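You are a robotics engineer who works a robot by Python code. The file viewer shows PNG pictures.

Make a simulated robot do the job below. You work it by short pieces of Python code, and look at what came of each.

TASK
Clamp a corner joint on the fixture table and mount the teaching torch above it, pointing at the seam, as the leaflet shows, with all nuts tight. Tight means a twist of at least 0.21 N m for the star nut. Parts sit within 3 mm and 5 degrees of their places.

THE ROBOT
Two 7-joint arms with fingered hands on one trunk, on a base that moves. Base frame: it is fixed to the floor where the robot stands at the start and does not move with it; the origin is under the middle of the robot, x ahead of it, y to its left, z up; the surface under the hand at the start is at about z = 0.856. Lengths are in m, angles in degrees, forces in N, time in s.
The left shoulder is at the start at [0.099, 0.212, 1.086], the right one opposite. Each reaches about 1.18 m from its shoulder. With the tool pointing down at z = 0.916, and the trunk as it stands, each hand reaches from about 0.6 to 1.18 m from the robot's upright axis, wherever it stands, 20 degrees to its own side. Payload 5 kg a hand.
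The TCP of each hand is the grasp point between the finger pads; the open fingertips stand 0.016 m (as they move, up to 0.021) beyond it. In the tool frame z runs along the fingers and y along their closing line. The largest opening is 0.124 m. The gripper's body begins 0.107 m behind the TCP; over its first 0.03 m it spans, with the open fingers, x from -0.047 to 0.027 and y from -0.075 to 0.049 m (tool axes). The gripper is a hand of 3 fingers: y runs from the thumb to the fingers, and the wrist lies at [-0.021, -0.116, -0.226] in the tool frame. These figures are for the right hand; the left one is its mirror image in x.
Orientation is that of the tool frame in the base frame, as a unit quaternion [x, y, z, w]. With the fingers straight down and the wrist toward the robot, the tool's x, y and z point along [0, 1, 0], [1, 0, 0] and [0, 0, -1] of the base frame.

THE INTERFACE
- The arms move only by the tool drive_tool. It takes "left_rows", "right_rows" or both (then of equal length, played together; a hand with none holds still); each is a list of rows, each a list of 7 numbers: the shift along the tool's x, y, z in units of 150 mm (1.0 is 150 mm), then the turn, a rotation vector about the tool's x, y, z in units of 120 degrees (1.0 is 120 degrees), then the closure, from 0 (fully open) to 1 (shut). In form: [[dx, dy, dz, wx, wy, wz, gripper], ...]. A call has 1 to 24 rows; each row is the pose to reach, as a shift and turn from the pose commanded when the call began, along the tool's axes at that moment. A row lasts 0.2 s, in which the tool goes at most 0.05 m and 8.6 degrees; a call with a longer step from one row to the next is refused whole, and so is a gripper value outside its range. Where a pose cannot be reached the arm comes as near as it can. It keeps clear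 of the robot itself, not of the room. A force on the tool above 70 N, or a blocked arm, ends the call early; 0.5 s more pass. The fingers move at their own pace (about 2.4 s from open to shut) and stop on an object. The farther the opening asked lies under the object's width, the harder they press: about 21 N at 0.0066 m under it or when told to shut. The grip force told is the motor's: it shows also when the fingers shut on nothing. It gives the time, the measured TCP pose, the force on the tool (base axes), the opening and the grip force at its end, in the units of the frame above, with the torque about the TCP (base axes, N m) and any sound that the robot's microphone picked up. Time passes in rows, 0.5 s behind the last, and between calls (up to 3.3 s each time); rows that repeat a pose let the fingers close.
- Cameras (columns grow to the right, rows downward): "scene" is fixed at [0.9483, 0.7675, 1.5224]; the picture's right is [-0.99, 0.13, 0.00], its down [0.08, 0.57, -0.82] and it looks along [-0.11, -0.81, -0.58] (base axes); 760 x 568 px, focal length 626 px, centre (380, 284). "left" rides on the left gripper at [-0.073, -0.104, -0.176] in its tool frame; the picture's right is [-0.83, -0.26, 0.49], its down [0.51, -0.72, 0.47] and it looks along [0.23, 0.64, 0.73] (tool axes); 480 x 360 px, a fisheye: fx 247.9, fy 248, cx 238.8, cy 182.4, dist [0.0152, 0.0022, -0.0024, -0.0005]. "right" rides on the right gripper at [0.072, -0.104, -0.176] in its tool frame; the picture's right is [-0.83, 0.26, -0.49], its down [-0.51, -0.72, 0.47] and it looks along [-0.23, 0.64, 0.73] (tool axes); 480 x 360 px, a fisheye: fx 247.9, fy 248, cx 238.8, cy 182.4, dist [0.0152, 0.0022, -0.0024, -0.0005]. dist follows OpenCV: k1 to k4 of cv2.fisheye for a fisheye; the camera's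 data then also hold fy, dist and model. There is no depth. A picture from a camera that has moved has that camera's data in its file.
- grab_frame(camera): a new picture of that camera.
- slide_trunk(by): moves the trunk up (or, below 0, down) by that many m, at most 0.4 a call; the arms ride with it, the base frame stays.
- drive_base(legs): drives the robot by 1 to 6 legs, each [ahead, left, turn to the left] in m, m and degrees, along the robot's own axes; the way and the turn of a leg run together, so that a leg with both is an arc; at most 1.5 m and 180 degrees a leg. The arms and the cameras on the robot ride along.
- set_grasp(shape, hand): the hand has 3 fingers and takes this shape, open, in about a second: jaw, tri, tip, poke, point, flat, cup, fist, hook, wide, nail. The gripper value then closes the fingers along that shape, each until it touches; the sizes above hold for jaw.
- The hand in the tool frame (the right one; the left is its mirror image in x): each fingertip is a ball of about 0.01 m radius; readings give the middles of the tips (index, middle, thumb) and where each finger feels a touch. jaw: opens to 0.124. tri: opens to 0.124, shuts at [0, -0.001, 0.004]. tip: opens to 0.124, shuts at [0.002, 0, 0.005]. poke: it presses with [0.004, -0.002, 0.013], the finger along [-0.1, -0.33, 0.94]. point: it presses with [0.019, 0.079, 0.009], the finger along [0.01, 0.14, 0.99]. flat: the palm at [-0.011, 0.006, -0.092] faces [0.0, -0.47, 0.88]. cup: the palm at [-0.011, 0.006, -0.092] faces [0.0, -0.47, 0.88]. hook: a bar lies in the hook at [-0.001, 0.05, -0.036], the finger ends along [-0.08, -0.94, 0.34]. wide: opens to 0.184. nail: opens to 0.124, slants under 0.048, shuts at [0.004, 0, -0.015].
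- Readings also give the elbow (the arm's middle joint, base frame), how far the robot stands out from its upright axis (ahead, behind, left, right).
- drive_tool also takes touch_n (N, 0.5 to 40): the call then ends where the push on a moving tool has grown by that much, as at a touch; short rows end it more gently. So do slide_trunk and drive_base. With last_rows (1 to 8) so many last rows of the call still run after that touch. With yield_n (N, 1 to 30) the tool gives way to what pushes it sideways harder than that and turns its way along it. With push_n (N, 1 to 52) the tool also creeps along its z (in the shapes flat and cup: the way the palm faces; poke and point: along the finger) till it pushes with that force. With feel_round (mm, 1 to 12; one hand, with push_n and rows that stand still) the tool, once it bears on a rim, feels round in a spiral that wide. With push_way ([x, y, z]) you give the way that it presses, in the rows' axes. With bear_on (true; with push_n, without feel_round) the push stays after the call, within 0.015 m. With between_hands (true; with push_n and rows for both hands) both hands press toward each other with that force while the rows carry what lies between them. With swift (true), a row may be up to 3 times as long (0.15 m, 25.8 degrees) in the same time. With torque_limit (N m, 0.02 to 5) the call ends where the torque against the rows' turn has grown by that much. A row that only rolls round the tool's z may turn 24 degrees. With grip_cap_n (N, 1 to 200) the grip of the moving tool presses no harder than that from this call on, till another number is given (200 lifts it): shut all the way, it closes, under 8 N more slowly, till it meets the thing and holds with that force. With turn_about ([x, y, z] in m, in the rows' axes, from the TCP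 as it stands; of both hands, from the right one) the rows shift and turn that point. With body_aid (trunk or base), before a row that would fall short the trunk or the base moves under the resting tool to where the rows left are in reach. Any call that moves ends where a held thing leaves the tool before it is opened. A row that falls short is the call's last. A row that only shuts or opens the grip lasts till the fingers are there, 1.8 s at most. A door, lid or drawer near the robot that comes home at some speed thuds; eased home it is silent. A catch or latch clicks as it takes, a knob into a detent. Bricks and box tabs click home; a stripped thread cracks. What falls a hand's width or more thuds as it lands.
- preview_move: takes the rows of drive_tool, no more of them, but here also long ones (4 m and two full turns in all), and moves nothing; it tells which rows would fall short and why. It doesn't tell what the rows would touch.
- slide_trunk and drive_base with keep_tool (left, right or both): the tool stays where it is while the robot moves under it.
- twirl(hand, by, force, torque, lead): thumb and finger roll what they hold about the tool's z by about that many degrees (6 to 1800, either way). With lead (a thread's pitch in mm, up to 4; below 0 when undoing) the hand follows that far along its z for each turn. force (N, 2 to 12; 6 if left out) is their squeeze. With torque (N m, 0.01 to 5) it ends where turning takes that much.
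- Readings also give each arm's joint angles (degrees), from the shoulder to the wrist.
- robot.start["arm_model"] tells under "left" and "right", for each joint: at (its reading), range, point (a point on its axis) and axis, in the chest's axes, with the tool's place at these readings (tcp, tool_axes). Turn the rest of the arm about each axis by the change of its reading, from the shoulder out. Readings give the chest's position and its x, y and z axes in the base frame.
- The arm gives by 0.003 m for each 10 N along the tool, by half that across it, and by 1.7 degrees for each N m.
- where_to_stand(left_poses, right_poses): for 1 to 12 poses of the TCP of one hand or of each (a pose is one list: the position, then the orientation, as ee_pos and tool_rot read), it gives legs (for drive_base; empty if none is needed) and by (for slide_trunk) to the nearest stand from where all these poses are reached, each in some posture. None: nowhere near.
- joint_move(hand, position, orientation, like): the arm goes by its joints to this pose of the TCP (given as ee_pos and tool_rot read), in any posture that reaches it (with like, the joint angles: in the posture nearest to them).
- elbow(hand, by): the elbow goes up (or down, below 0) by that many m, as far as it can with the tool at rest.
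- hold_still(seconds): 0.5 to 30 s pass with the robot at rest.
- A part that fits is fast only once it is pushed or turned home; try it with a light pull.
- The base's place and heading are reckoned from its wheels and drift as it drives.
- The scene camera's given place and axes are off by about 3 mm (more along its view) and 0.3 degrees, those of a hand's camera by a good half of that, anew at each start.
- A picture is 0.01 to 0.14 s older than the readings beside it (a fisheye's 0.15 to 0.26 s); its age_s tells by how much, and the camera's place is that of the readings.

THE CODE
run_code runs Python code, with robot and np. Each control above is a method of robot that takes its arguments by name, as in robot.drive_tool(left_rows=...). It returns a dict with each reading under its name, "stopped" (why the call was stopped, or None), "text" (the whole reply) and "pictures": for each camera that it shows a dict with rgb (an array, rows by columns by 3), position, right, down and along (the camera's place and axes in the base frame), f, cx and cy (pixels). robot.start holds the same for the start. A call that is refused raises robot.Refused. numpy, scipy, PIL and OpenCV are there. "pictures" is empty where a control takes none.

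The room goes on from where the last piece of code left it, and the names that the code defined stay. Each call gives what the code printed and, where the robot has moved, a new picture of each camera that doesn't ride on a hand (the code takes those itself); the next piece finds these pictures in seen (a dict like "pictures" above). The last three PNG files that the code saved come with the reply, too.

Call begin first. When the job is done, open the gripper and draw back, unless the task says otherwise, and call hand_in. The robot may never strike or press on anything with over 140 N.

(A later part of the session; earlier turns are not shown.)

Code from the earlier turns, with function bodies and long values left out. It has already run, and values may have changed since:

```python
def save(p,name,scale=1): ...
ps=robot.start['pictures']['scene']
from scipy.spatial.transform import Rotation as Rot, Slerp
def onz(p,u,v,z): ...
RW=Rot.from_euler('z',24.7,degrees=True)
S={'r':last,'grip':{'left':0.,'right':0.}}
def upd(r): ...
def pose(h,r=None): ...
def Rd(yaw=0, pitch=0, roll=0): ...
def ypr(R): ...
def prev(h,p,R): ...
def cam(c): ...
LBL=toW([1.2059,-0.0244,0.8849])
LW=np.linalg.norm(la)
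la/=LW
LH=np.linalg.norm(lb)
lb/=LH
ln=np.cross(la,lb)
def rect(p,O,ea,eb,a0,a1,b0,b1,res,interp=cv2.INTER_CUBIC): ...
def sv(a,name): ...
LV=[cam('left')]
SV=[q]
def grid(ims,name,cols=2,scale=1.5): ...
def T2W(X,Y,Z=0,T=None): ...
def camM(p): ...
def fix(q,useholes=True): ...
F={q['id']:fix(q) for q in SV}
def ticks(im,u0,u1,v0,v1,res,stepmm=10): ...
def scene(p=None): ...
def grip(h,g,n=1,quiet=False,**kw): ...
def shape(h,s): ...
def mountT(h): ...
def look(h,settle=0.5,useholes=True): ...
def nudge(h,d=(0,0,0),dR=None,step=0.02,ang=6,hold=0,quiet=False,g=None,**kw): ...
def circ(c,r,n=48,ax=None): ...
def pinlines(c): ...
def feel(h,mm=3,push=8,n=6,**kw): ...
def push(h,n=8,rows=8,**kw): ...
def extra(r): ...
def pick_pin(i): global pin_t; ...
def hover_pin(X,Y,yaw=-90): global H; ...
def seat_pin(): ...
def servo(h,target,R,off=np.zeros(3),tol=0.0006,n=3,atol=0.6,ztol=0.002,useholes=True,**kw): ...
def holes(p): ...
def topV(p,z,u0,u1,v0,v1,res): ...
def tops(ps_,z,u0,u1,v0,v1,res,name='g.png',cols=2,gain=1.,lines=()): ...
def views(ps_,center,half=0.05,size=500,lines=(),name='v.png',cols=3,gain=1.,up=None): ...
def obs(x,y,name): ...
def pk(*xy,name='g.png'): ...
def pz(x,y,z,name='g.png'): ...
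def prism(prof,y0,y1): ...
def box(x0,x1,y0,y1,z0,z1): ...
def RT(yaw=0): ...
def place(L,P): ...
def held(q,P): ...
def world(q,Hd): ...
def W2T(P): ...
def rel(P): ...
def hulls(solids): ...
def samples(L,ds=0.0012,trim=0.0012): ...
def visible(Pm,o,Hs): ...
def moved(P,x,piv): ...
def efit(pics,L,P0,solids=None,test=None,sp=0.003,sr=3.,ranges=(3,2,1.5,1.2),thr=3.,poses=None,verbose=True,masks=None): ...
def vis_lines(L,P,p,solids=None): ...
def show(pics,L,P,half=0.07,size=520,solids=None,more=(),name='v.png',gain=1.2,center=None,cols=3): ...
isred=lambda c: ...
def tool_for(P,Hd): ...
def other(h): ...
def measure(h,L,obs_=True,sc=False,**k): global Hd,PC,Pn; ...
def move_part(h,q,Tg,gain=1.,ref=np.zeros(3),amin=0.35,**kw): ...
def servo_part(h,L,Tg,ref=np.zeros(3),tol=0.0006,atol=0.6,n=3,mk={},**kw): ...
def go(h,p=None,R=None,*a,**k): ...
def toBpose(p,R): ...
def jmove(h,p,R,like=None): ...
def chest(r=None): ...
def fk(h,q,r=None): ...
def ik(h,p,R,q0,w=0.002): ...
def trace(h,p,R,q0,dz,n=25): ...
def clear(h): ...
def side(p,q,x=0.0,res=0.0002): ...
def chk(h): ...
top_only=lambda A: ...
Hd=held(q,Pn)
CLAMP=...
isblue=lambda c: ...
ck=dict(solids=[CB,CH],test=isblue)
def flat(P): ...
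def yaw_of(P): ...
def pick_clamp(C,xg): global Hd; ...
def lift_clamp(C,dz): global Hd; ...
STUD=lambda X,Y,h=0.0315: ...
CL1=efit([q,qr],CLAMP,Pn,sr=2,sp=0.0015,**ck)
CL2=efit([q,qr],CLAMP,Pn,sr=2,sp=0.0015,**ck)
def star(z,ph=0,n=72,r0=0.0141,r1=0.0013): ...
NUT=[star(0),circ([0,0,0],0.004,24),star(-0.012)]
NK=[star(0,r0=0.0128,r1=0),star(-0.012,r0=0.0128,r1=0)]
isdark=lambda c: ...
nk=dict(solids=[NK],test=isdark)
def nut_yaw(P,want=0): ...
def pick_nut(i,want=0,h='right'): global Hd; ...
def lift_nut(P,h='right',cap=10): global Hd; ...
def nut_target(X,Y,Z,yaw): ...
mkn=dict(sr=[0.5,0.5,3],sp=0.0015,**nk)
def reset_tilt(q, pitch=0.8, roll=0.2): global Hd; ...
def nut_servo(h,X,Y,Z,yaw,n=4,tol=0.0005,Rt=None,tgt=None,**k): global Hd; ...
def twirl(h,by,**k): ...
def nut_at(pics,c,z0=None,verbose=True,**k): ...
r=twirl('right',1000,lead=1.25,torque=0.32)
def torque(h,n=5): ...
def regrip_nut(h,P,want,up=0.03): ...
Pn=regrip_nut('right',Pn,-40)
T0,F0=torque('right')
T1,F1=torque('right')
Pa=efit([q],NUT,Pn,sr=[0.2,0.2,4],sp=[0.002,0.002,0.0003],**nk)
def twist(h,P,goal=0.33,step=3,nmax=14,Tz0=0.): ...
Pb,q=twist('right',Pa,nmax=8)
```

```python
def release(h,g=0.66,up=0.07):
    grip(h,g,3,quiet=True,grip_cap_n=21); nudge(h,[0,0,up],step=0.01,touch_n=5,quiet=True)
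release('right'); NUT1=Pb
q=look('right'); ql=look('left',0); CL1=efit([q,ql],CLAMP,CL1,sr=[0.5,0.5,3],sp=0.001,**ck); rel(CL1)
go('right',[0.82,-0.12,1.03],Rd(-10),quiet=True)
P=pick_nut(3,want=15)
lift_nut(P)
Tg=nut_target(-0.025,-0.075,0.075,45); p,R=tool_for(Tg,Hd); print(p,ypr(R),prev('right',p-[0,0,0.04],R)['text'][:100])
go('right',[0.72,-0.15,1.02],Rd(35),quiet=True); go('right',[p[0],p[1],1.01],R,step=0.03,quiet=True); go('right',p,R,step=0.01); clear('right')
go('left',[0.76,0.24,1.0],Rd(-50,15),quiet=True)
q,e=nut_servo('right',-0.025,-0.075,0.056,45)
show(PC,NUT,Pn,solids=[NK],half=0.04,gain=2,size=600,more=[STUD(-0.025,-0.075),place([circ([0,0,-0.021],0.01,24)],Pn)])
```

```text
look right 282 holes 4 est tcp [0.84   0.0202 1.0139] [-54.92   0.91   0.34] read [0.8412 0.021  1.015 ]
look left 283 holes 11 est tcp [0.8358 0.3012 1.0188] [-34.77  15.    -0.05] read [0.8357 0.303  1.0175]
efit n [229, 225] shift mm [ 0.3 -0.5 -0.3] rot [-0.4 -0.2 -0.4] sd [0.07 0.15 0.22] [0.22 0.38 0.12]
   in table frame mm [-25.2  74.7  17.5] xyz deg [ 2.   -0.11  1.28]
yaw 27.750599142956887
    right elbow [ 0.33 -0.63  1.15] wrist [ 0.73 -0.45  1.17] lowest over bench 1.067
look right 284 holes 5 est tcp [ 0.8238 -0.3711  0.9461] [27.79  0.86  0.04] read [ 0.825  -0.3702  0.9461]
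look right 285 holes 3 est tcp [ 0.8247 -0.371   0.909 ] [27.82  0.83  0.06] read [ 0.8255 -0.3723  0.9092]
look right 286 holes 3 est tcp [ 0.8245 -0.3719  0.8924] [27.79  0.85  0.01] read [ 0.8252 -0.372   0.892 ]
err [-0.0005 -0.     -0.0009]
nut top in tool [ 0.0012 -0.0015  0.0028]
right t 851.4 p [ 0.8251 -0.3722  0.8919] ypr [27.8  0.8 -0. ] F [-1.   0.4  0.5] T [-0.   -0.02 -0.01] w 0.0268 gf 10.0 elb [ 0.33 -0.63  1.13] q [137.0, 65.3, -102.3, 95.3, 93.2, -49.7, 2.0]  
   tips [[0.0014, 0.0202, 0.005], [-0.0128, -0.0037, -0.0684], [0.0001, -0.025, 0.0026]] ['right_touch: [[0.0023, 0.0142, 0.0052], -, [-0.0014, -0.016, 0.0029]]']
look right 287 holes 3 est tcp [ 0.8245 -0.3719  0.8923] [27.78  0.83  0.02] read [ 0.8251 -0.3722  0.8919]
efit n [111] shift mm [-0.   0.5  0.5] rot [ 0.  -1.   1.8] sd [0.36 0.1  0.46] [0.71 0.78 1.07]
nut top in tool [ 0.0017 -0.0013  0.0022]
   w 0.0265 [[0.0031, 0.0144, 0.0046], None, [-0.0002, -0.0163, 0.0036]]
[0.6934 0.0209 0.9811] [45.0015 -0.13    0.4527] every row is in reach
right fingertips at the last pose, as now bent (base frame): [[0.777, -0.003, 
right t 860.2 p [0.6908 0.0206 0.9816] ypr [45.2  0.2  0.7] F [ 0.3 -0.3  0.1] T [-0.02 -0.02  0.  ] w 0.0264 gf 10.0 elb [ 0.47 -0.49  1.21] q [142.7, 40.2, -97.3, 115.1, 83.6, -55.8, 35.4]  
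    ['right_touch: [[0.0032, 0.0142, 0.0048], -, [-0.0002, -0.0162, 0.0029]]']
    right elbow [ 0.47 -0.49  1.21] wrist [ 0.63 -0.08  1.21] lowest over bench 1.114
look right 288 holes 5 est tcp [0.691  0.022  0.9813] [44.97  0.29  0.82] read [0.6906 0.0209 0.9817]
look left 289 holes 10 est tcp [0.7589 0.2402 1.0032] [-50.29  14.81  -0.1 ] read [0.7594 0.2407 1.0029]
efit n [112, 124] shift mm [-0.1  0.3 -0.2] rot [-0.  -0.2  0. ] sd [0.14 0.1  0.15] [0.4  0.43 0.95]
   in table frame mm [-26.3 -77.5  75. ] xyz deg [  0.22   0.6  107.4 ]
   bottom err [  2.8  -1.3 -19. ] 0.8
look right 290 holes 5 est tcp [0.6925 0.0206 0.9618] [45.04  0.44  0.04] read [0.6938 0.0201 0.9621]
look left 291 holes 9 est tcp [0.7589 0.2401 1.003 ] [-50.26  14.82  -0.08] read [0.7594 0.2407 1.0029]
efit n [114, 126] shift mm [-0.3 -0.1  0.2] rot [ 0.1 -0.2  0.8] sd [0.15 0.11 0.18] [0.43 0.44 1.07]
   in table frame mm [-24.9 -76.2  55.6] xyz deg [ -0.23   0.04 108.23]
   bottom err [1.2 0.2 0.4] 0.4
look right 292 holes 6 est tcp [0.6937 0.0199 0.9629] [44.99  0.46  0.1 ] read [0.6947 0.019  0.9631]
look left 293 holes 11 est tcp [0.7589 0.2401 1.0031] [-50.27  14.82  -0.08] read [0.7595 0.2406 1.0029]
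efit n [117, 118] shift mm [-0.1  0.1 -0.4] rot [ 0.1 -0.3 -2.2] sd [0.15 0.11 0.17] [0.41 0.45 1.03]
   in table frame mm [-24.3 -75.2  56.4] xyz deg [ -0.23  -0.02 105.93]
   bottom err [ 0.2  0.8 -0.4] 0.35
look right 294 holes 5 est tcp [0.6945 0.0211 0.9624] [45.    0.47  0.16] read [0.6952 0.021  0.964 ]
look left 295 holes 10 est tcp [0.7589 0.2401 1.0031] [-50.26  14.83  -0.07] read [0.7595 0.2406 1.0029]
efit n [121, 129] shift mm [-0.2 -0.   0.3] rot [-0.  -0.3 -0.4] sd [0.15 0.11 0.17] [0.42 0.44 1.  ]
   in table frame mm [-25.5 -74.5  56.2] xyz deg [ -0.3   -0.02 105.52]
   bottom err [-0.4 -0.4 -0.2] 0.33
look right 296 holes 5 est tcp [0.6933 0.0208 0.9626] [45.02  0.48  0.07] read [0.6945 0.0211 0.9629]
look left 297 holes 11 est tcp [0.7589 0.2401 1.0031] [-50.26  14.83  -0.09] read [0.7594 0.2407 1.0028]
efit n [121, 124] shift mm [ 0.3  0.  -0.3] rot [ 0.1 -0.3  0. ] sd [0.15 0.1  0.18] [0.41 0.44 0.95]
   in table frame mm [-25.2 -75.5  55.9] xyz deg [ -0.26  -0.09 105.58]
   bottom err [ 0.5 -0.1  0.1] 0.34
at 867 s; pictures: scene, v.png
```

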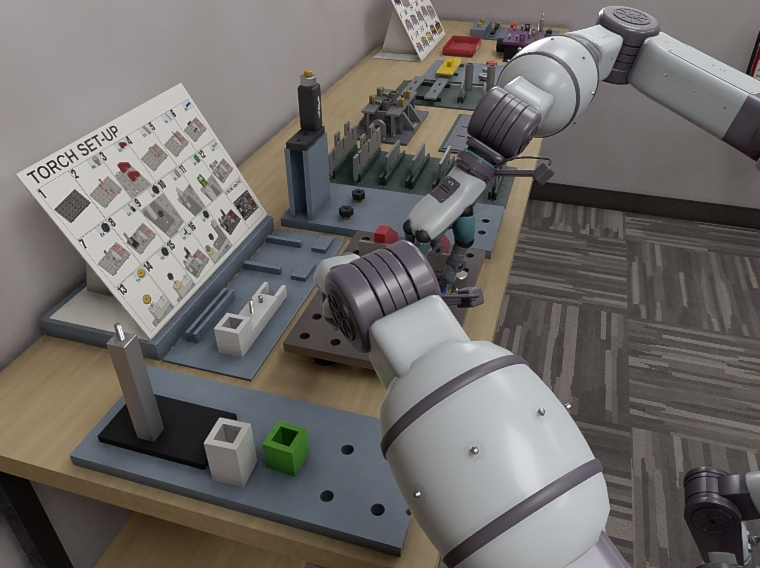

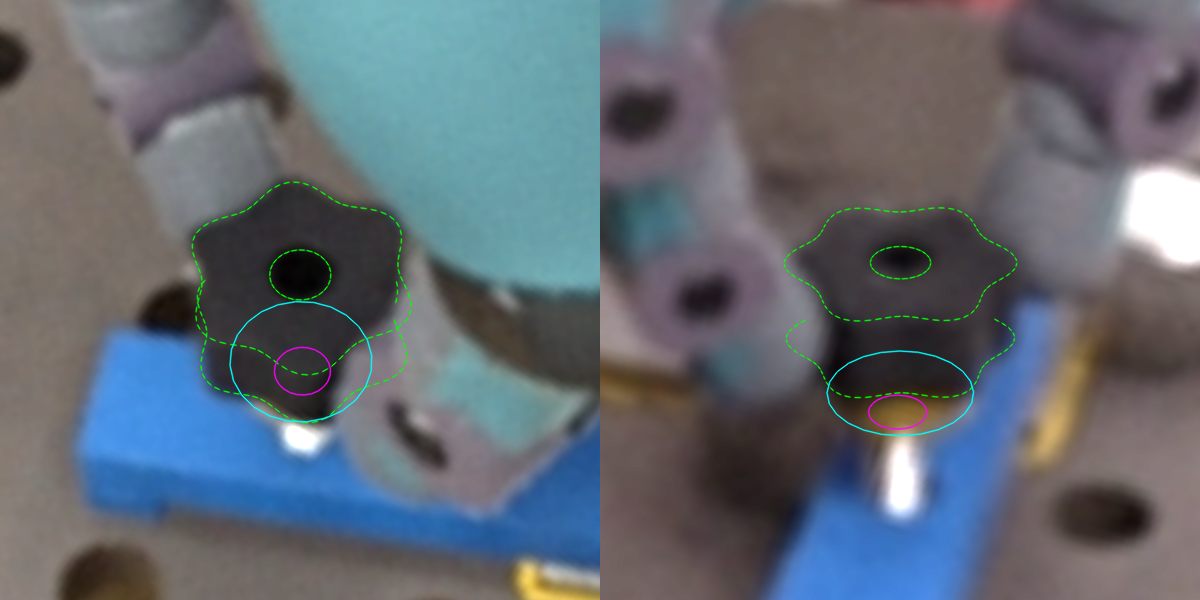

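```python
r=nudge('right',[0,0,-0.016],step=0.0008,touch_n=2.5)
q=measure('right',NUT,**mkn)
if W2T(Pn[0])[2]<0.0455:
    r=twirl('right',1300,lead=1.25,torque=0.08)
    q=look('right'); ql=look('left',0); PC=[q,ql]; Pn=nut_at(PC,T2W(-0.025,-0.075,0.040))
show(PC,NUT,Pn,solids=[NK],half=0.04,gain=2,size=600)
```

```text
right t 871.5 p [0.6959 0.0193 0.9496] ypr [45.1  0.5 -0.1] F [ 1.5 -1.8 -0.4] T [ 0.   -0.03 -0.02] w 0.0262 gf 9.9 elb [ 0.47 -0.49  1.2 ] q [140.4, 40.2, -99.1, 115.8, 79.2, -53.9, 37.0] STOP: stopped in row 18 (right hand): the force on the tool changed by as much as was asked; the commanded pose now lies on the row's line, as far along as the tool got
    ['right_touch: [[0.0026, 0.0137, 0.0051], -, [-0.0001, -0.0158, 0.0033]]']
look right 298 holes 6 est tcp [0.6943 0.0212 0.9487] [44.96  0.66  0.08] read [0.6959 0.0193 0.9496]
look left 299 holes 9 est tcp [0.7589 0.24   1.003 ] [-50.26  14.83  -0.07] read [0.7596 0.2404 1.0028]
efit n [110, 123] shift mm [-0.2 -0.5  0.9] rot [ 0.1 -0.3  2.3] sd [0.15 0.11 0.17] [0.41 0.44 0.98]
   in table frame mm [-25.1 -74.8  43. ] xyz deg [ -0.17  -0.25 107.8 ]
right t 911.9 p [0.6954 0.0206 0.9472] ypr [45.1  0.4  0. ] F [-0.5  0.6 -0.4] T [0.04 0.02 0.01] w 0.0362 gf 0.0 elb [ 0.47 -0.49  1.2 ] q [140.2, 40.1, -99.2, 115.8, 79.0, -53.9, 37.1] STOP: the twist at the wrist rose to the torque asked for
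    ['fingers rolled: 813.0', 'strokes: 20', 'stopped: the twist at the wrist rose to the torque asked for'] [[0.0025, 0.0258, 0.0055], [-0.0125, -0.0032, -0.062], [0.0, -0.0288, 0.0033]]
look right 300 holes 6 est tcp [0.6943 0.0217 0.9467] [44.94  0.57  0.11] read [0.6953 0.0206 0.9472]
look left 301 holes 11 est tcp [0.7588 0.2401 1.0031] [-50.26  14.81  -0.07] read [0.7594 0.2405 1.0029]
   in table frame mm [-25.3 -74.7  38.9] xyz deg [ -0.08  -0.13 111.57]
at 912 s; pictures: scene, v.png
```

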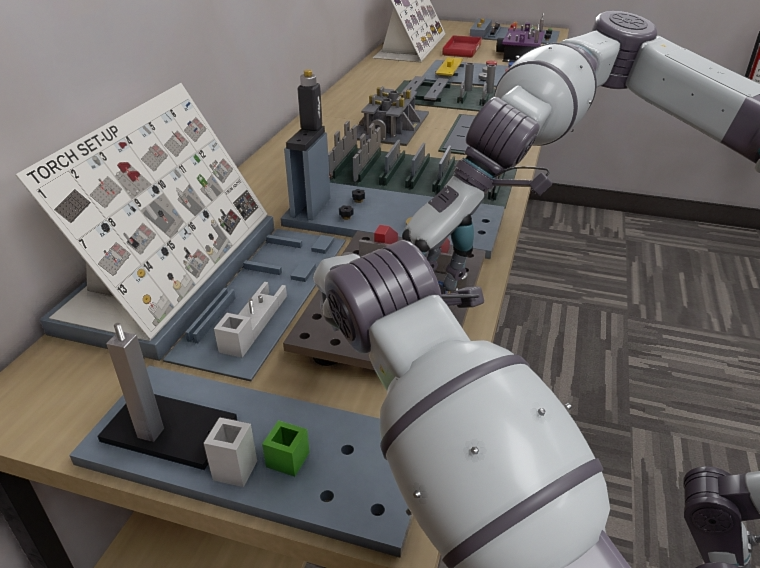

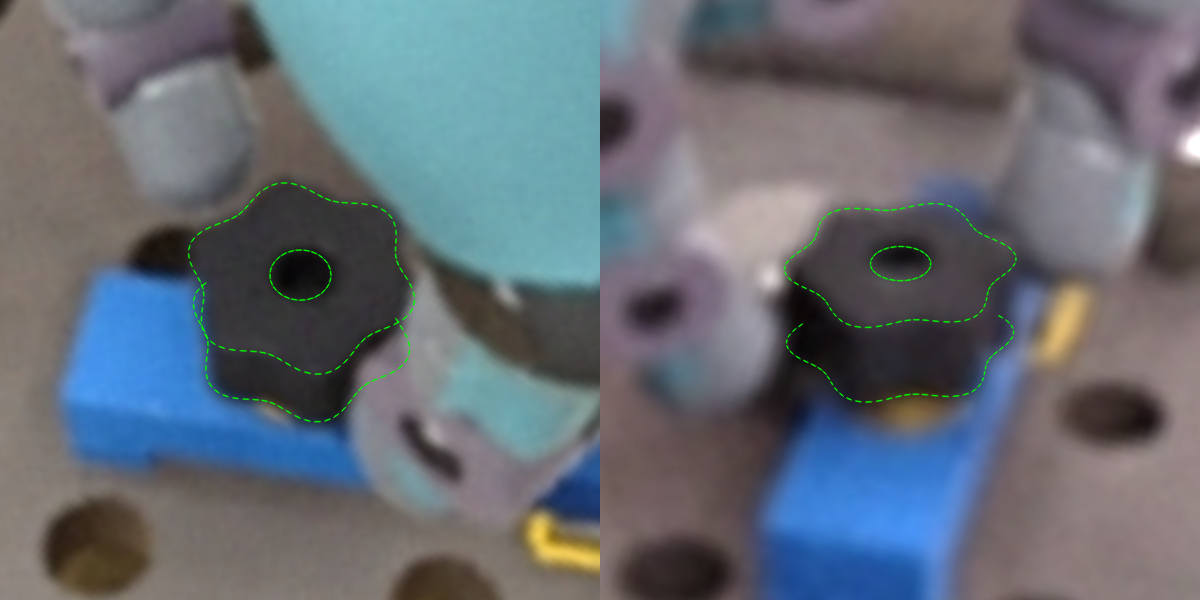

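```python
Pn=regrip_nut('right',Pn,55,up=0.015)
grip('right',1.0,4,grip_cap_n=200)
Pb,q=twist('right',Pn,goal=0.33,step=4,nmax=16)
show([q],NUT,Pb,solids=[NK],half=0.04,gain=2,size=600)
```

```text
yaw 52.002730197650564
look right 302 holes 4 est tcp [0.6927 0.021  0.9599] [52.05  1.03  0.36] read [0.6945 0.02   0.9605]
look right 303 holes 5 est tcp [0.6922 0.0195 0.9558] [51.95  1.08  0.35] read [0.6948 0.0188 0.9558]
look right 304 holes 4 est tcp [0.6921 0.0222 0.945 ] [51.92  1.08  0.33] read [0.6943 0.0219 0.9449]
right t 920.6 p [0.6936 0.0194 0.9459] ypr [52.2  1.   0.2] F [ 1.5 -0.1  0. ] T [-0.02 -0.02  0.  ] w 0.0262 gf 21.2 elb [ 0.47 -0.5   1.19] q [139.8, 41.1, -98.6, 114.7, 84.4, -51.2, 26.4]  
   tips [[0.0019, 0.0226, 0.0043], [-0.0132, -0.004, -0.0669], [-0.0001, -0.0229, 0.0027]] ['right_touch: [[0.0021, 0.0163, 0.0043], -, [0.0019, -0.0155, 0.0029]]']
tool yaw 48.2 nut yaw 21.9 Tz 0.080 F [ 1.2 -2.4  0.3] gf 20.9 w 0.026 
tool yaw 44.3 nut yaw 21.1 Tz 0.160 F [ 1.6 -4.4  1. ] gf 21.4 w 0.0248 
tool yaw 40.4 nut yaw 19.7 Tz 0.220 F [ 1.1 -5.1  1.3] gf 21.2 w 0.0246 
tool yaw 36.6 nut yaw 20.0 Tz 0.240 F [ 1.7 -4.6  0.3] gf 21.3 w 0.023 
tool yaw 32.4 nut yaw 21.9 Tz 0.173 F [-0.2 -3.6  1.1] gf 20.7 w 0.0231 
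tool yaw 28.5 nut yaw 22.5 Tz 0.147 F [-1.5 -3.1  0.1] gf 21.0 w 0.0236 
tool yaw 24.4 nut yaw 22.2 Tz 0.227 F [-0.7  0.3  0.1] gf 20.6 w 0.0236 
tool yaw 20.6 nut yaw 18.6 Tz 0.273 F [-3.   0.9 -0.2] gf 21.2 w 0.0236 
tool yaw 16.3 nut yaw 15.3 Tz 0.297 F [-2.5 -1.7  0.1] gf 20.9 w 0.0237 
tool yaw 12.7 nut yaw 11.2 Tz 0.320 F [-2.9 -1.6 -0.4] gf 21.4 w 0.0245 
tool yaw 8.6 nut yaw 7.1 Tz 0.340 F [-3.7 -0.8 -0. ] gf 21.4 w 0.024
at 946 s; pictures: scene, v.png
```

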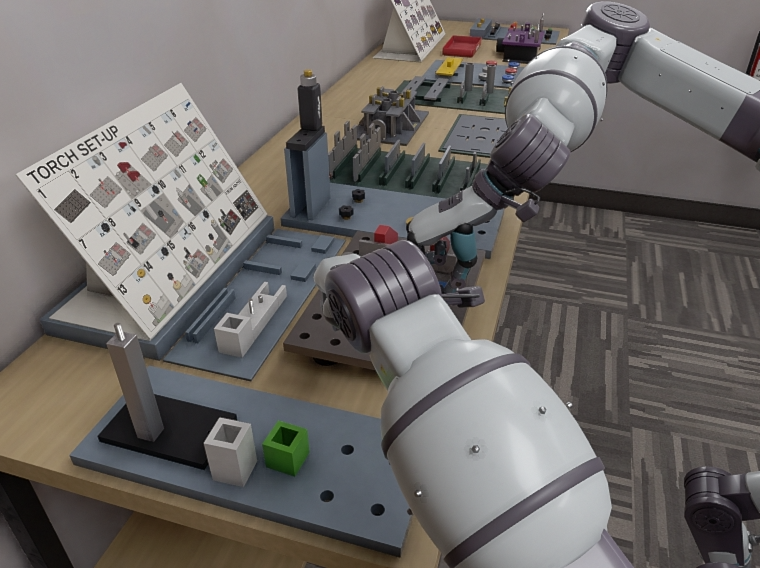

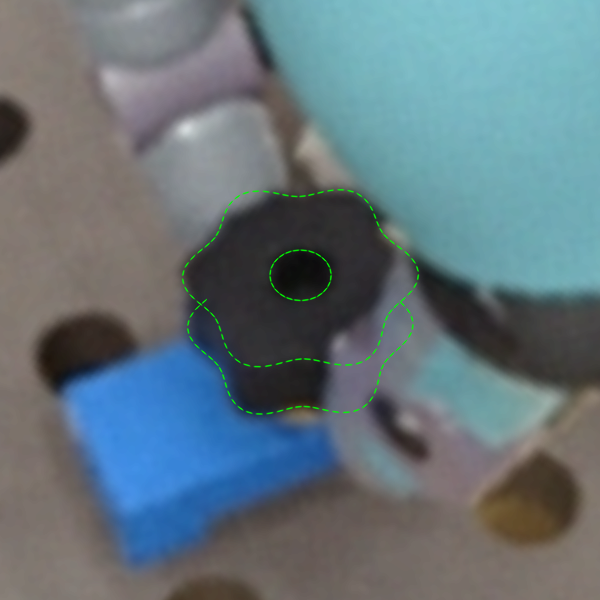

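```python
release('right'); NUT2=Pb
q=look('right'); ql=look('left',0); CL2=efit([q,ql],CLAMP,CL2,sr=[0.5,0.5,3],sp=0.001,**ck); rel(CL2)
save(ql,'l.png',2)
go('right',[0.72,-0.25,1.05],Rd(20,10),quiet=True); shape('right','fist')
go('left',[0.80,0.33,1.05],Rd(0,0),quiet=True); 
go('left',[0.88,0.46,1.02],Rd(-10,0),quiet=True); a=look('left'); clear('left')
go('left',[0.98,0.49,1.02],Rd(-25,0),quiet=True); b=look('left'); clear('left')
go('left',[0.86,0.46,1.05],Rd(0,0),quiet=True)
go('left',[0.86,0.28,1.04],Rd(45,5),quiet=True); c=look('left'); clear('left')
tops([a,b,c,F[18],F[19],scene(ps)],0.88,0.88,1.10,0.25,0.42,0.00035,cols=3,gain=2)
```

```text
look right 316 holes 10 est tcp [0.694  0.0191 1.0138] [8.08 0.71 0.71] read [0.6944 0.0186 1.015 ]
look left 317 holes 11 est tcp [0.7591 0.2401 1.0028] [-50.28  14.85  -0.14] read [0.7608 0.2414 1.0024]
efit n [184, 201] shift mm [-0.7 -0.7  0.8] rot [-1.3  0.2 -1. ] sd [0.11 0.16 0.24] [0.26 0.39 0.18]
   in table frame mm [-24.9 -75.5  17.7] xyz deg [ 1.5  -0.34  0.32]
look left 318 holes 1 est tcp [0.8815 0.4603 1.0209] [-9.98  0.06  0.17] read [0.8809 0.4606 1.0207]
    left elbow [0.38 0.6  1.07] wrist [0.77 0.5  1.25] lowest over bench 1.064
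look left 319 holes 0 est tcp [0.9805 0.49   1.0204] [-25.12   0.06  -0.39] read [0.9806 0.49   1.0198]
    left elbow [0.47 0.52 1.1 ] wrist [0.89 0.56 1.24] lowest over bench 1.066
look left 320 holes 2 est tcp [0.8568 0.2794 1.0427] [44.97  5.06  0.36] read [0.8566 0.2801 1.0418]
    left elbow [0.48 0.51 1.1 ] wrist [0.75 0.2  1.26] lowest over bench 1.071
at 965 s; pictures: scene, l.png, g.png
```

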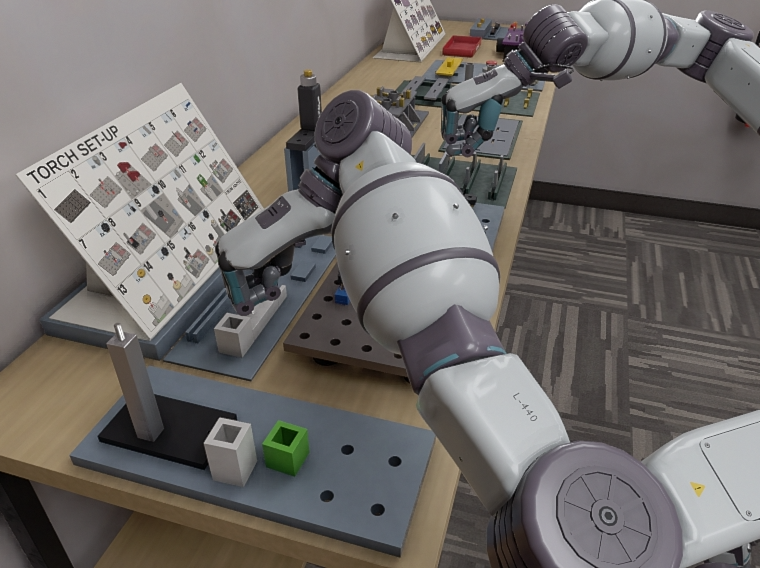

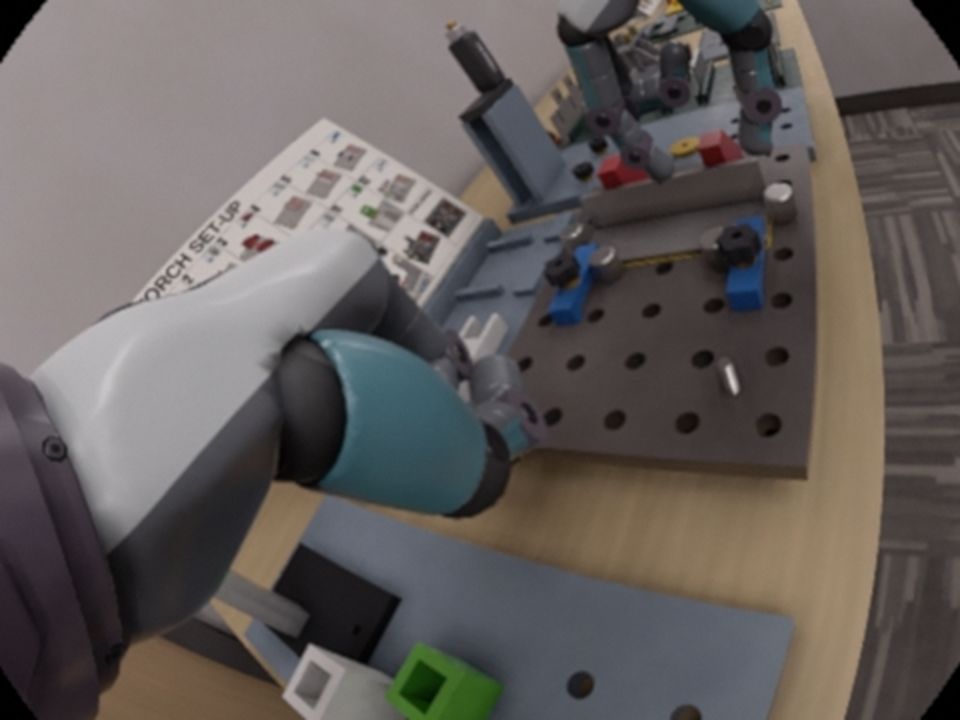

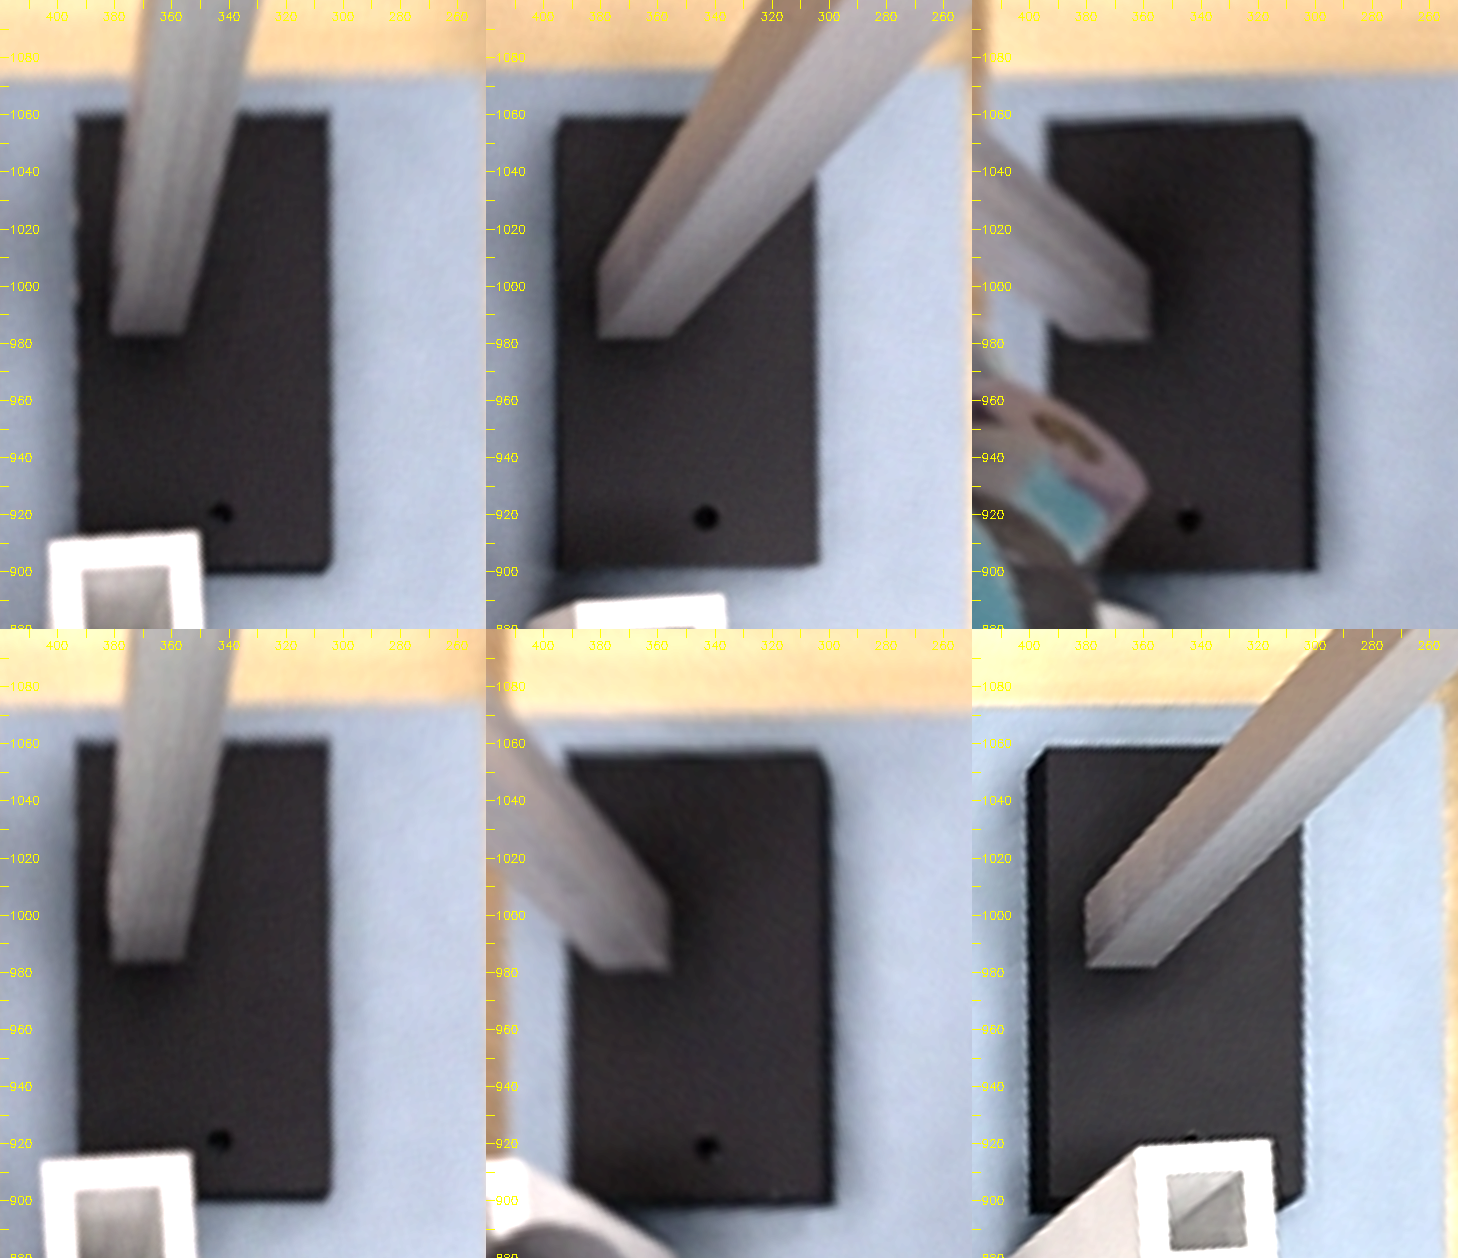

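```python
import os
print(sorted(os.listdir('.')))
print(list(F.keys())[-10:])
sc=scene(); sv(sc['rgb'],'s.png')
```

```text
['.link', '.mark', '.new', '.shown', 'g.png', 'g2.png', 'l.png', 'now.json', 'pics', 'printed.txt', 'r.png', 'r1.png', 'r2.png', 'r3.png', 'rect.png', 's.png', 'side.png', 'v.png', 'v2.png']
[300, 301, 302, 303, 304, 316, 317, 318, 319, 320]
at 965 s; pictures: s.png
```

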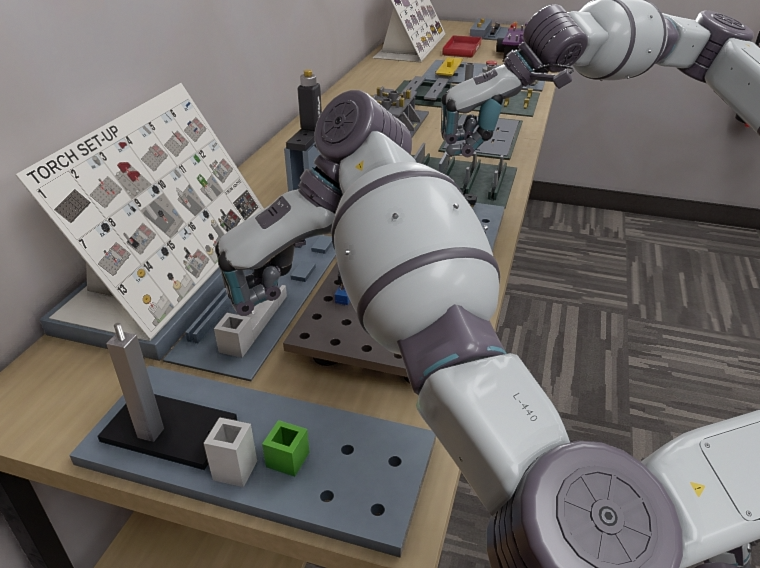

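```python
tops([F[318],F[319],F[320],scene(ps)],0.88,0.77,1.08,0.28,0.43,0.0004,cols=4,gain=1.6)
views([F[318],F[319],F[320],scene(),scene(ps)],[0.98,0.355,0.96],half=0.13,size=560,gain=1.4)
print(len(LV), type(LV))
```

```text
7 <class 'list'>
at 965 s; pictures: g.png, v.png
```

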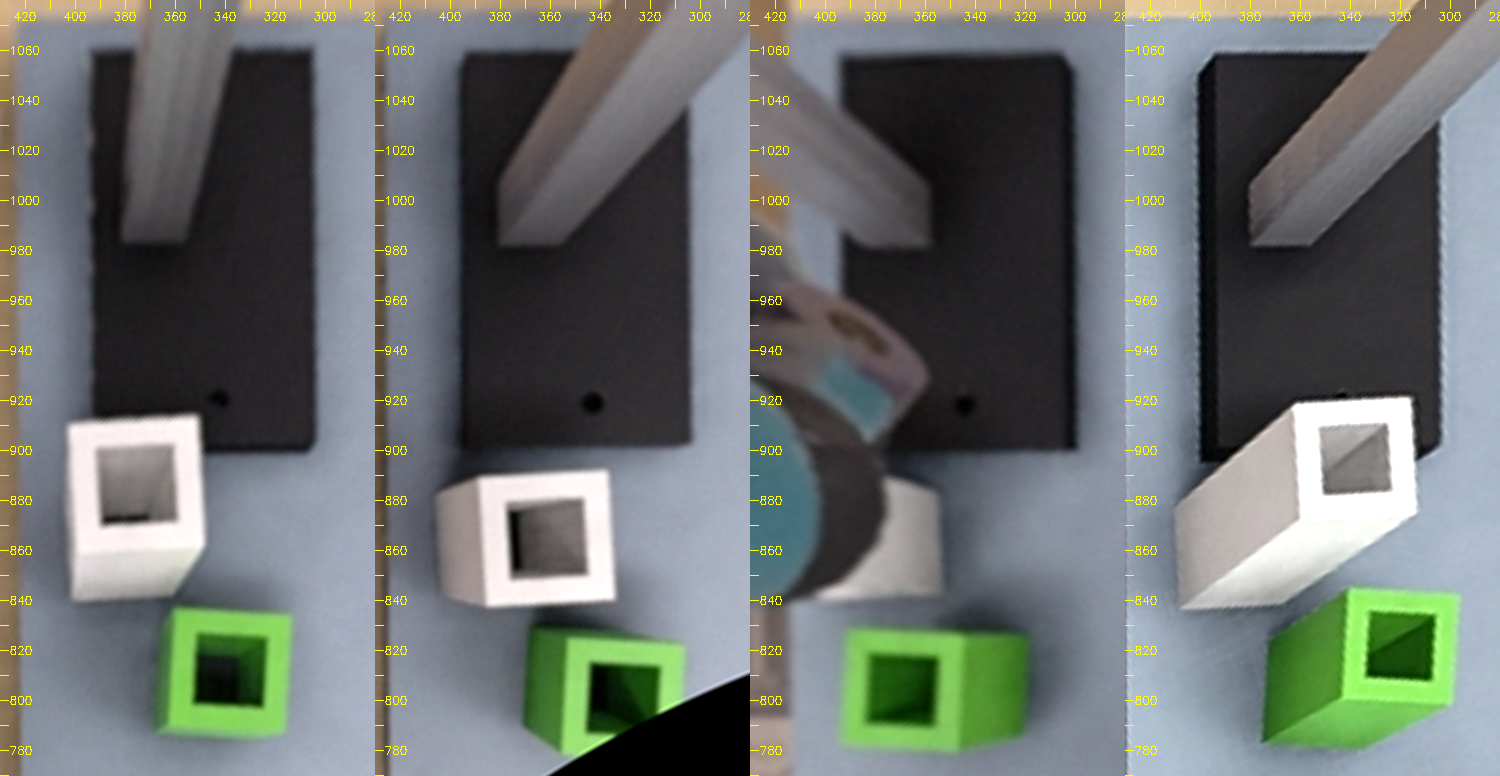

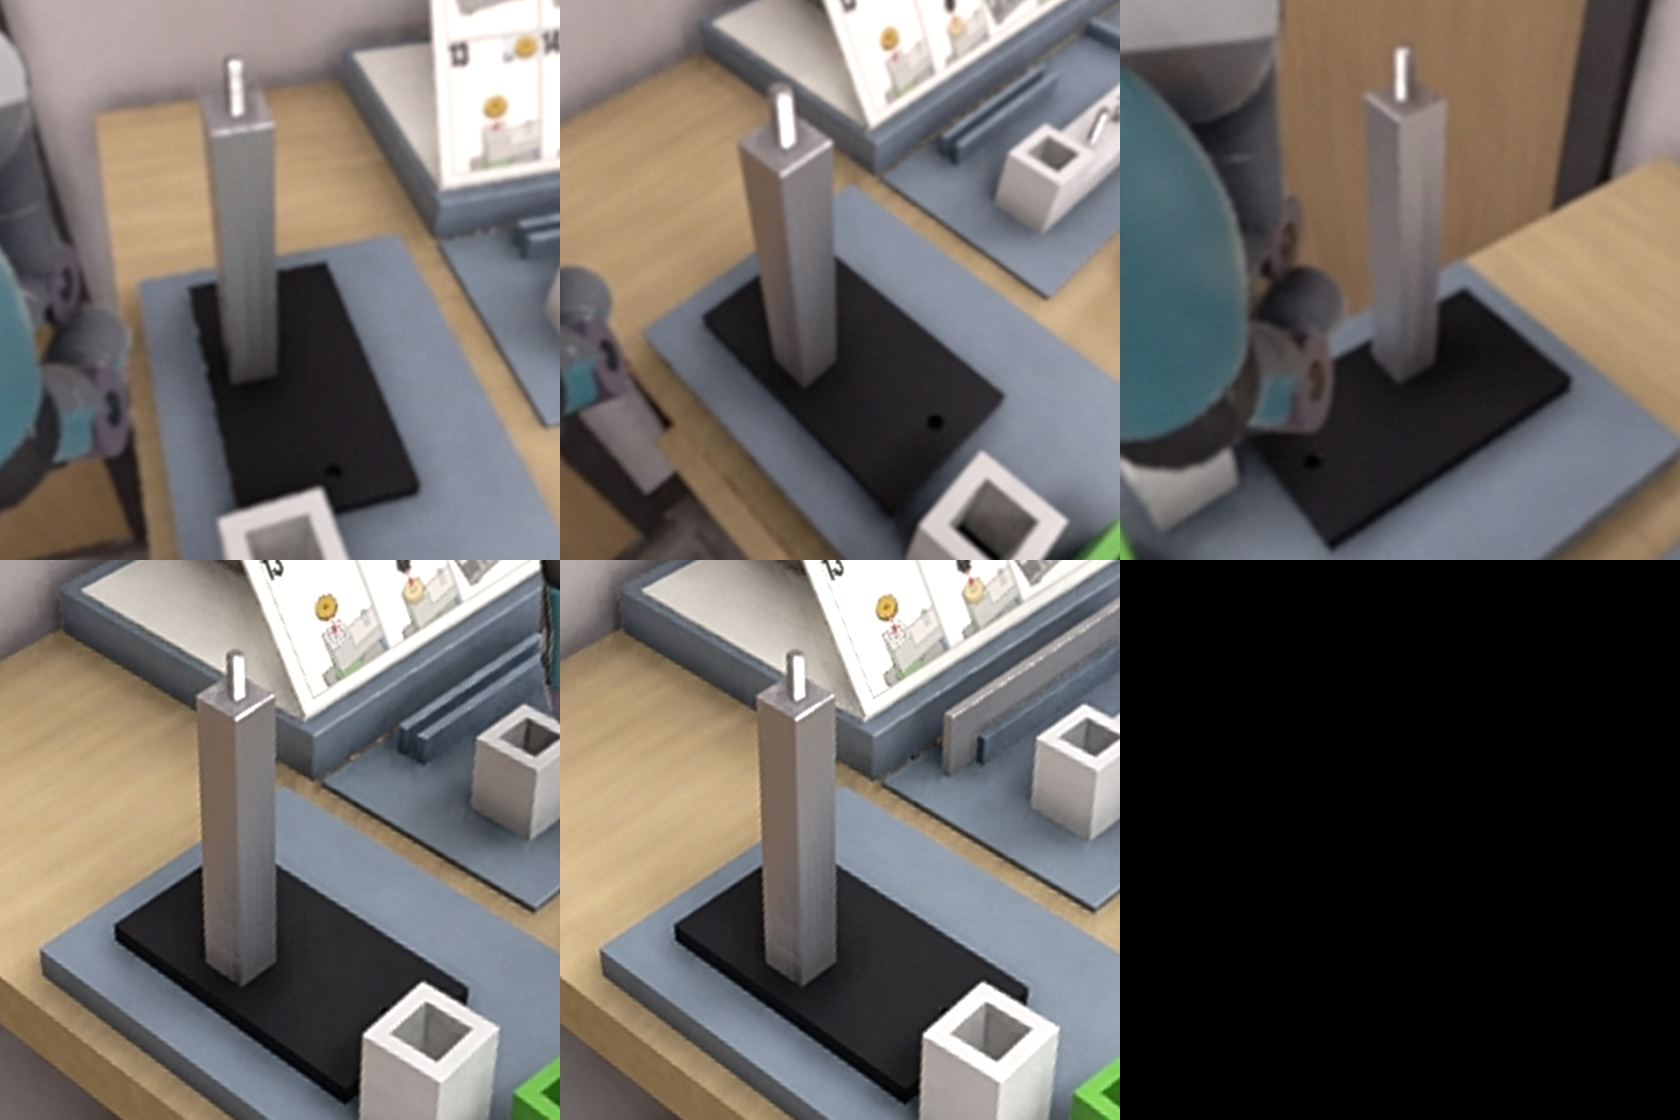

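```python
print([ (type(x), x.keys() if hasattr(x,'keys') else None) for x in LV][:1], type(SV), len(SV))
print('col top near-left corner'); pk((217,134),(780,180),(238,720+0),name='v.png') if False else None
print('stud top'); pk((234,62),(780,88),(1402,48),(235,654),name='v.png')
print('col top near-left'); pk((213,134),(780,180),(237,721),name='v.png')
print('col top near-right'); pk((273,122),(833,143),(1405,116),(275,700),name='v.png')
print('col bottom near-left'); pk((232,385),(806,388),(240,987),name='v.png')
print('col bottom near-right'); pk((277,378),(837,360),(1400,383),(275,964),name='v.png')
print('hole'); pk((333,471),(935,422),(1312,462),name='v.png')
print('far left corner'); pk((191,287),(705,319),(116,926),name='v.png')
print('near right corner'); pk((417,485),(1003,395),(1330,538),name='v.png')
```

```text
[(<class 'dict'>, dict_keys(['position', 'right', 'down', 'along', 'f', 'cx', 'cy', 'fy', 'dist', 'model', 'age_s', 'rgb', 'cam', 'id', 'tcp', 'R']))] <class 'list'> 13
col top near-left corner
stud top
[0.9924 0.3694 1.0665] miss mm [0.5, 1.1, 0.8, 0.2]
col top near-left
[0.9812 0.3809 1.0435] miss mm [1.2, 1.1, 0.6]
col top near-right
[0.9823 0.357  1.0438] miss mm [1.2, 0.6, 1.9, 2.6]
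col bottom near-left
[0.9809 0.3812 0.8817] miss mm [0.5, 0.9, 0.6]
col bottom near-right
[0.9813 0.3568 0.8806] miss mm [0.5, 1.1, 0.8, 1.1]
hole
[0.9185 0.3434 0.8817] miss mm [1.1, 0.3, 1.0]
far left corner
[1.0585 0.3926 0.8788] miss mm [1.9, 1.5, 0.5]
near right corner
[0.9033 0.3048 0.8804] miss mm [0.5, 0.4, 0.2]
at 965 s; pictures: none, as the robot has not moved
```

```python
FOOT=box(-.025,.065,-.090,.065,0,.012); COL=box(-.012,.012,-.012,.012,.012,.175)
PST=[circ([0,0,0.198],0.004,24)]; PH=[circ([.025,-.075,.012],.0043,24)]
POST=FOOT+COL+PH
pok=[FOOT,COL]
pics=[F[318],F[319],F[320],scene(ps)]
PO=efit(pics,POST,(np.array([0.9935,0.369,0.8685]),Rot.from_euler('z',-90,degrees=True)),solids=pok,sr=[0.3,0.3,3],sp=[0.002,0.002,0.001])
print(PO[0],yaw_of(PO))
show(pics,POST+PST,PO,half=0.125,size=700,solids=pok,cols=2,gain=1.5)
print(LW,LH,[ (x.keys() if hasattr(x,'keys') else type(x)) for x in SV][:1])
ims=[]
for i,p in enumerate(list(LV)+list(SV)):
    try:
        m=onz
        o=p['position']; d=p['along']; t=((LBL-o)@ln)/(d@ln); X=o+d*t
        print(i,p['id'],p['cam'],'a,b',round((X-LBL)@la,3),round((X-LBL)@lb,3),'dist',round(t,3))
    except Exception as e: print(i,e)
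```

```text
efit n [1021, 975, 1000, 1052] shift mm [-0.2  0.1  0.5] rot [-0.1 -0.   0.4] sd [0.05 0.03 0.06] [0.02 0.03 0.05]
[0.9932 0.3691 0.869 ] 0.3514698715448503
0.419116093701972 0.29960692382736115 [dict_keys(['position', 'right', 'down', 'along', 'f', 'cx', 'cy', 'fy', 'dist', 'model', 'age_s', 'rgb', 'cam', 'id', 'tcp', 'R', 'holes'])]
0 3 left a,b 0.005 0.183 dist 0.278
1 4 left a,b 0.093 0.201 dist 0.273
2 5 left a,b 0.175 0.183 dist 0.274
3 6 left a,b 0.194 0.157 dist 0.273
4 7 left a,b 0.231 0.159 dist 0.271
5 8 left a,b 0.059 0.164 dist 0.271
6 9 left a,b -0.035 0.218 dist 0.272
7 12 left a,b -0.009 -0.017 dist 0.554
8 13 left a,b 0.015 0.021 dist 0.363
9 14 left a,b 0.205 0.025 dist 0.35
10 15 left a,b 0.095 -0.127 dist 0.54
11 16 left a,b 0.117 -0.162 dist 0.589
12 17 left a,b -0.306 -0.173 dist 0.602
13 18 left a,b -0.313 -0.06 dist 0.502
14 19 left a,b -0.412 -0.267 dist 0.749
15 20 left a,b -0.145 -0.091 dist 0.666
16 21 right a,b 0.658 -0.139 dist 0.562
17 22 right a,b 0.646 -0.028 dist 0.43
18 23 right a,b 0.415 -0.146 dist 0.564
19 24 right a,b 0.236 -0.151 dist 0.618
at 965 s; pictures: v.png
```

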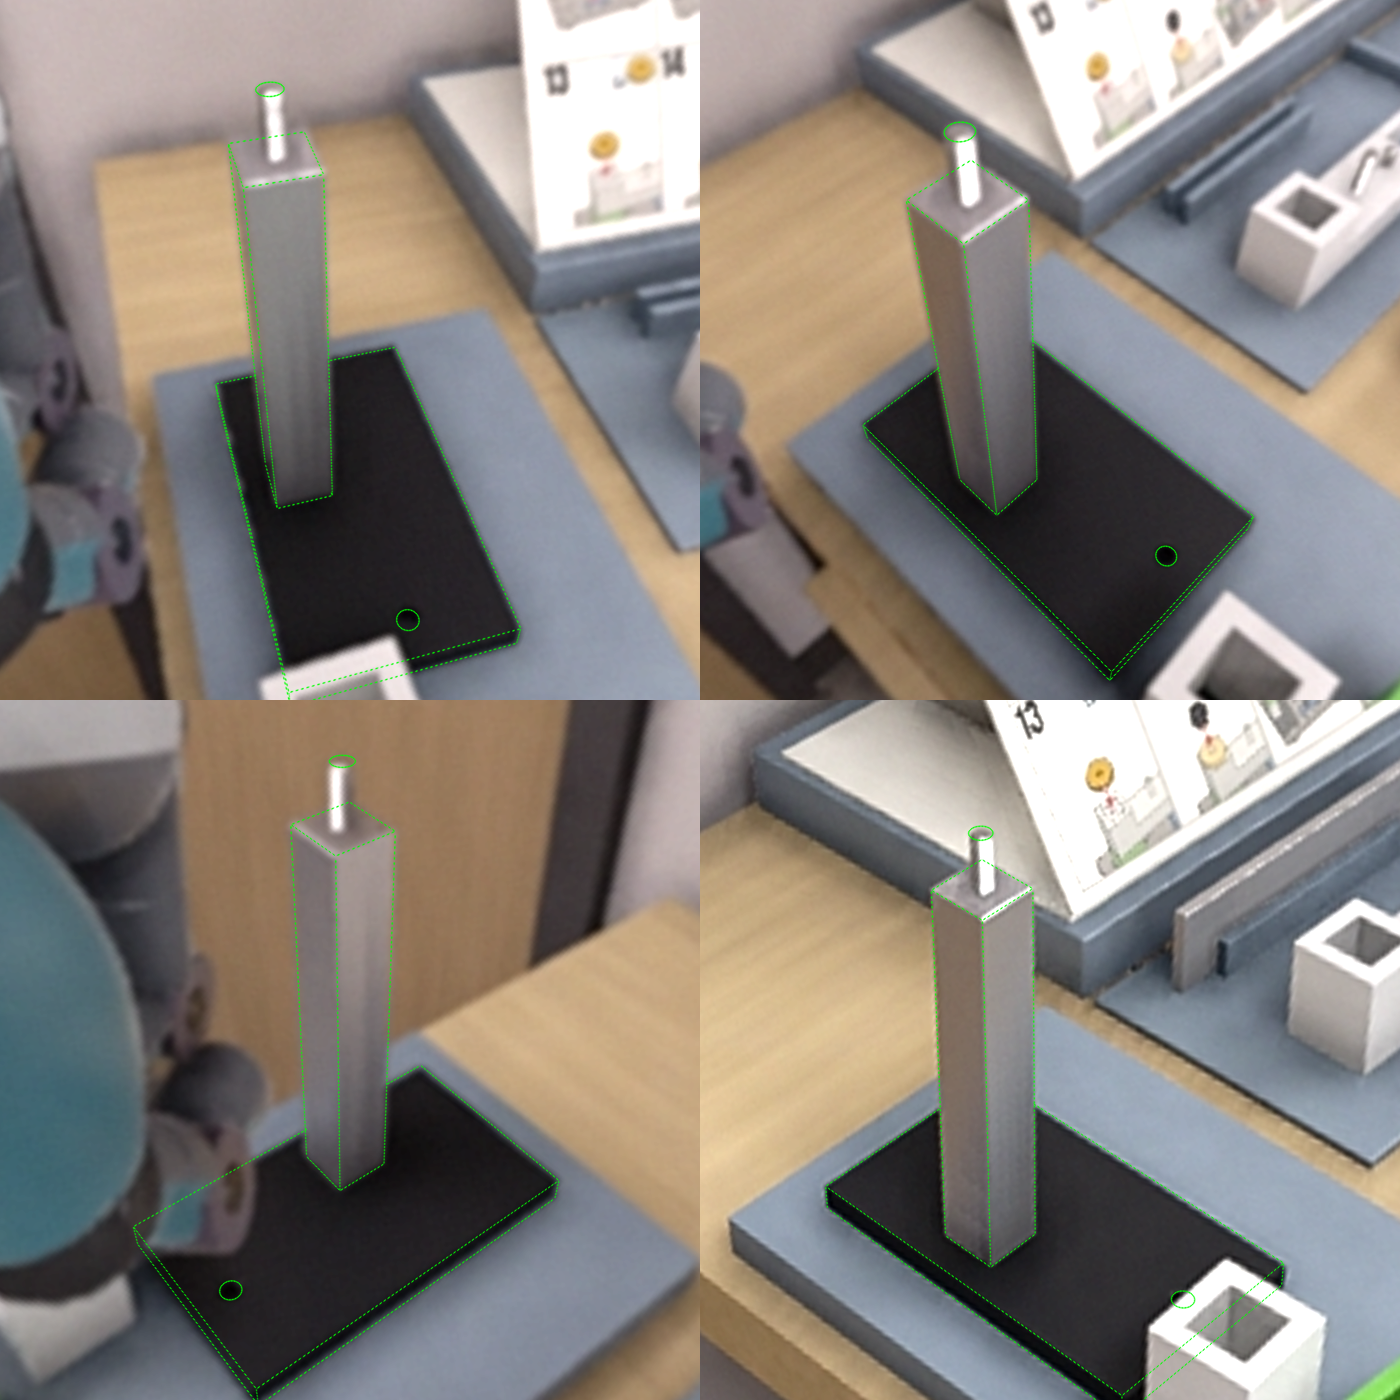

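```python
def leaf(pics,a0,a1,b0,b1,res):
    return [rect(p,LBL,la,lb,a0,a1,b0,b1,res) for p in pics]
ims=leaf([LV[1]],0.0,0.21,0.0,0.18,0.00025)+leaf([LV[4]],0.21,0.42,0.0,0.18,0.00025)
grid(ims,'g.png',2,1)
ims=leaf([LV[5]],0.0,0.21,0.0,0.18,0.00025)+leaf([LV[3]],0.14,0.35,0.0,0.18,0.00025)
grid(ims,'g2.png',2,1)
```

```text
at 965 s; pictures: g.png, g2.png
```

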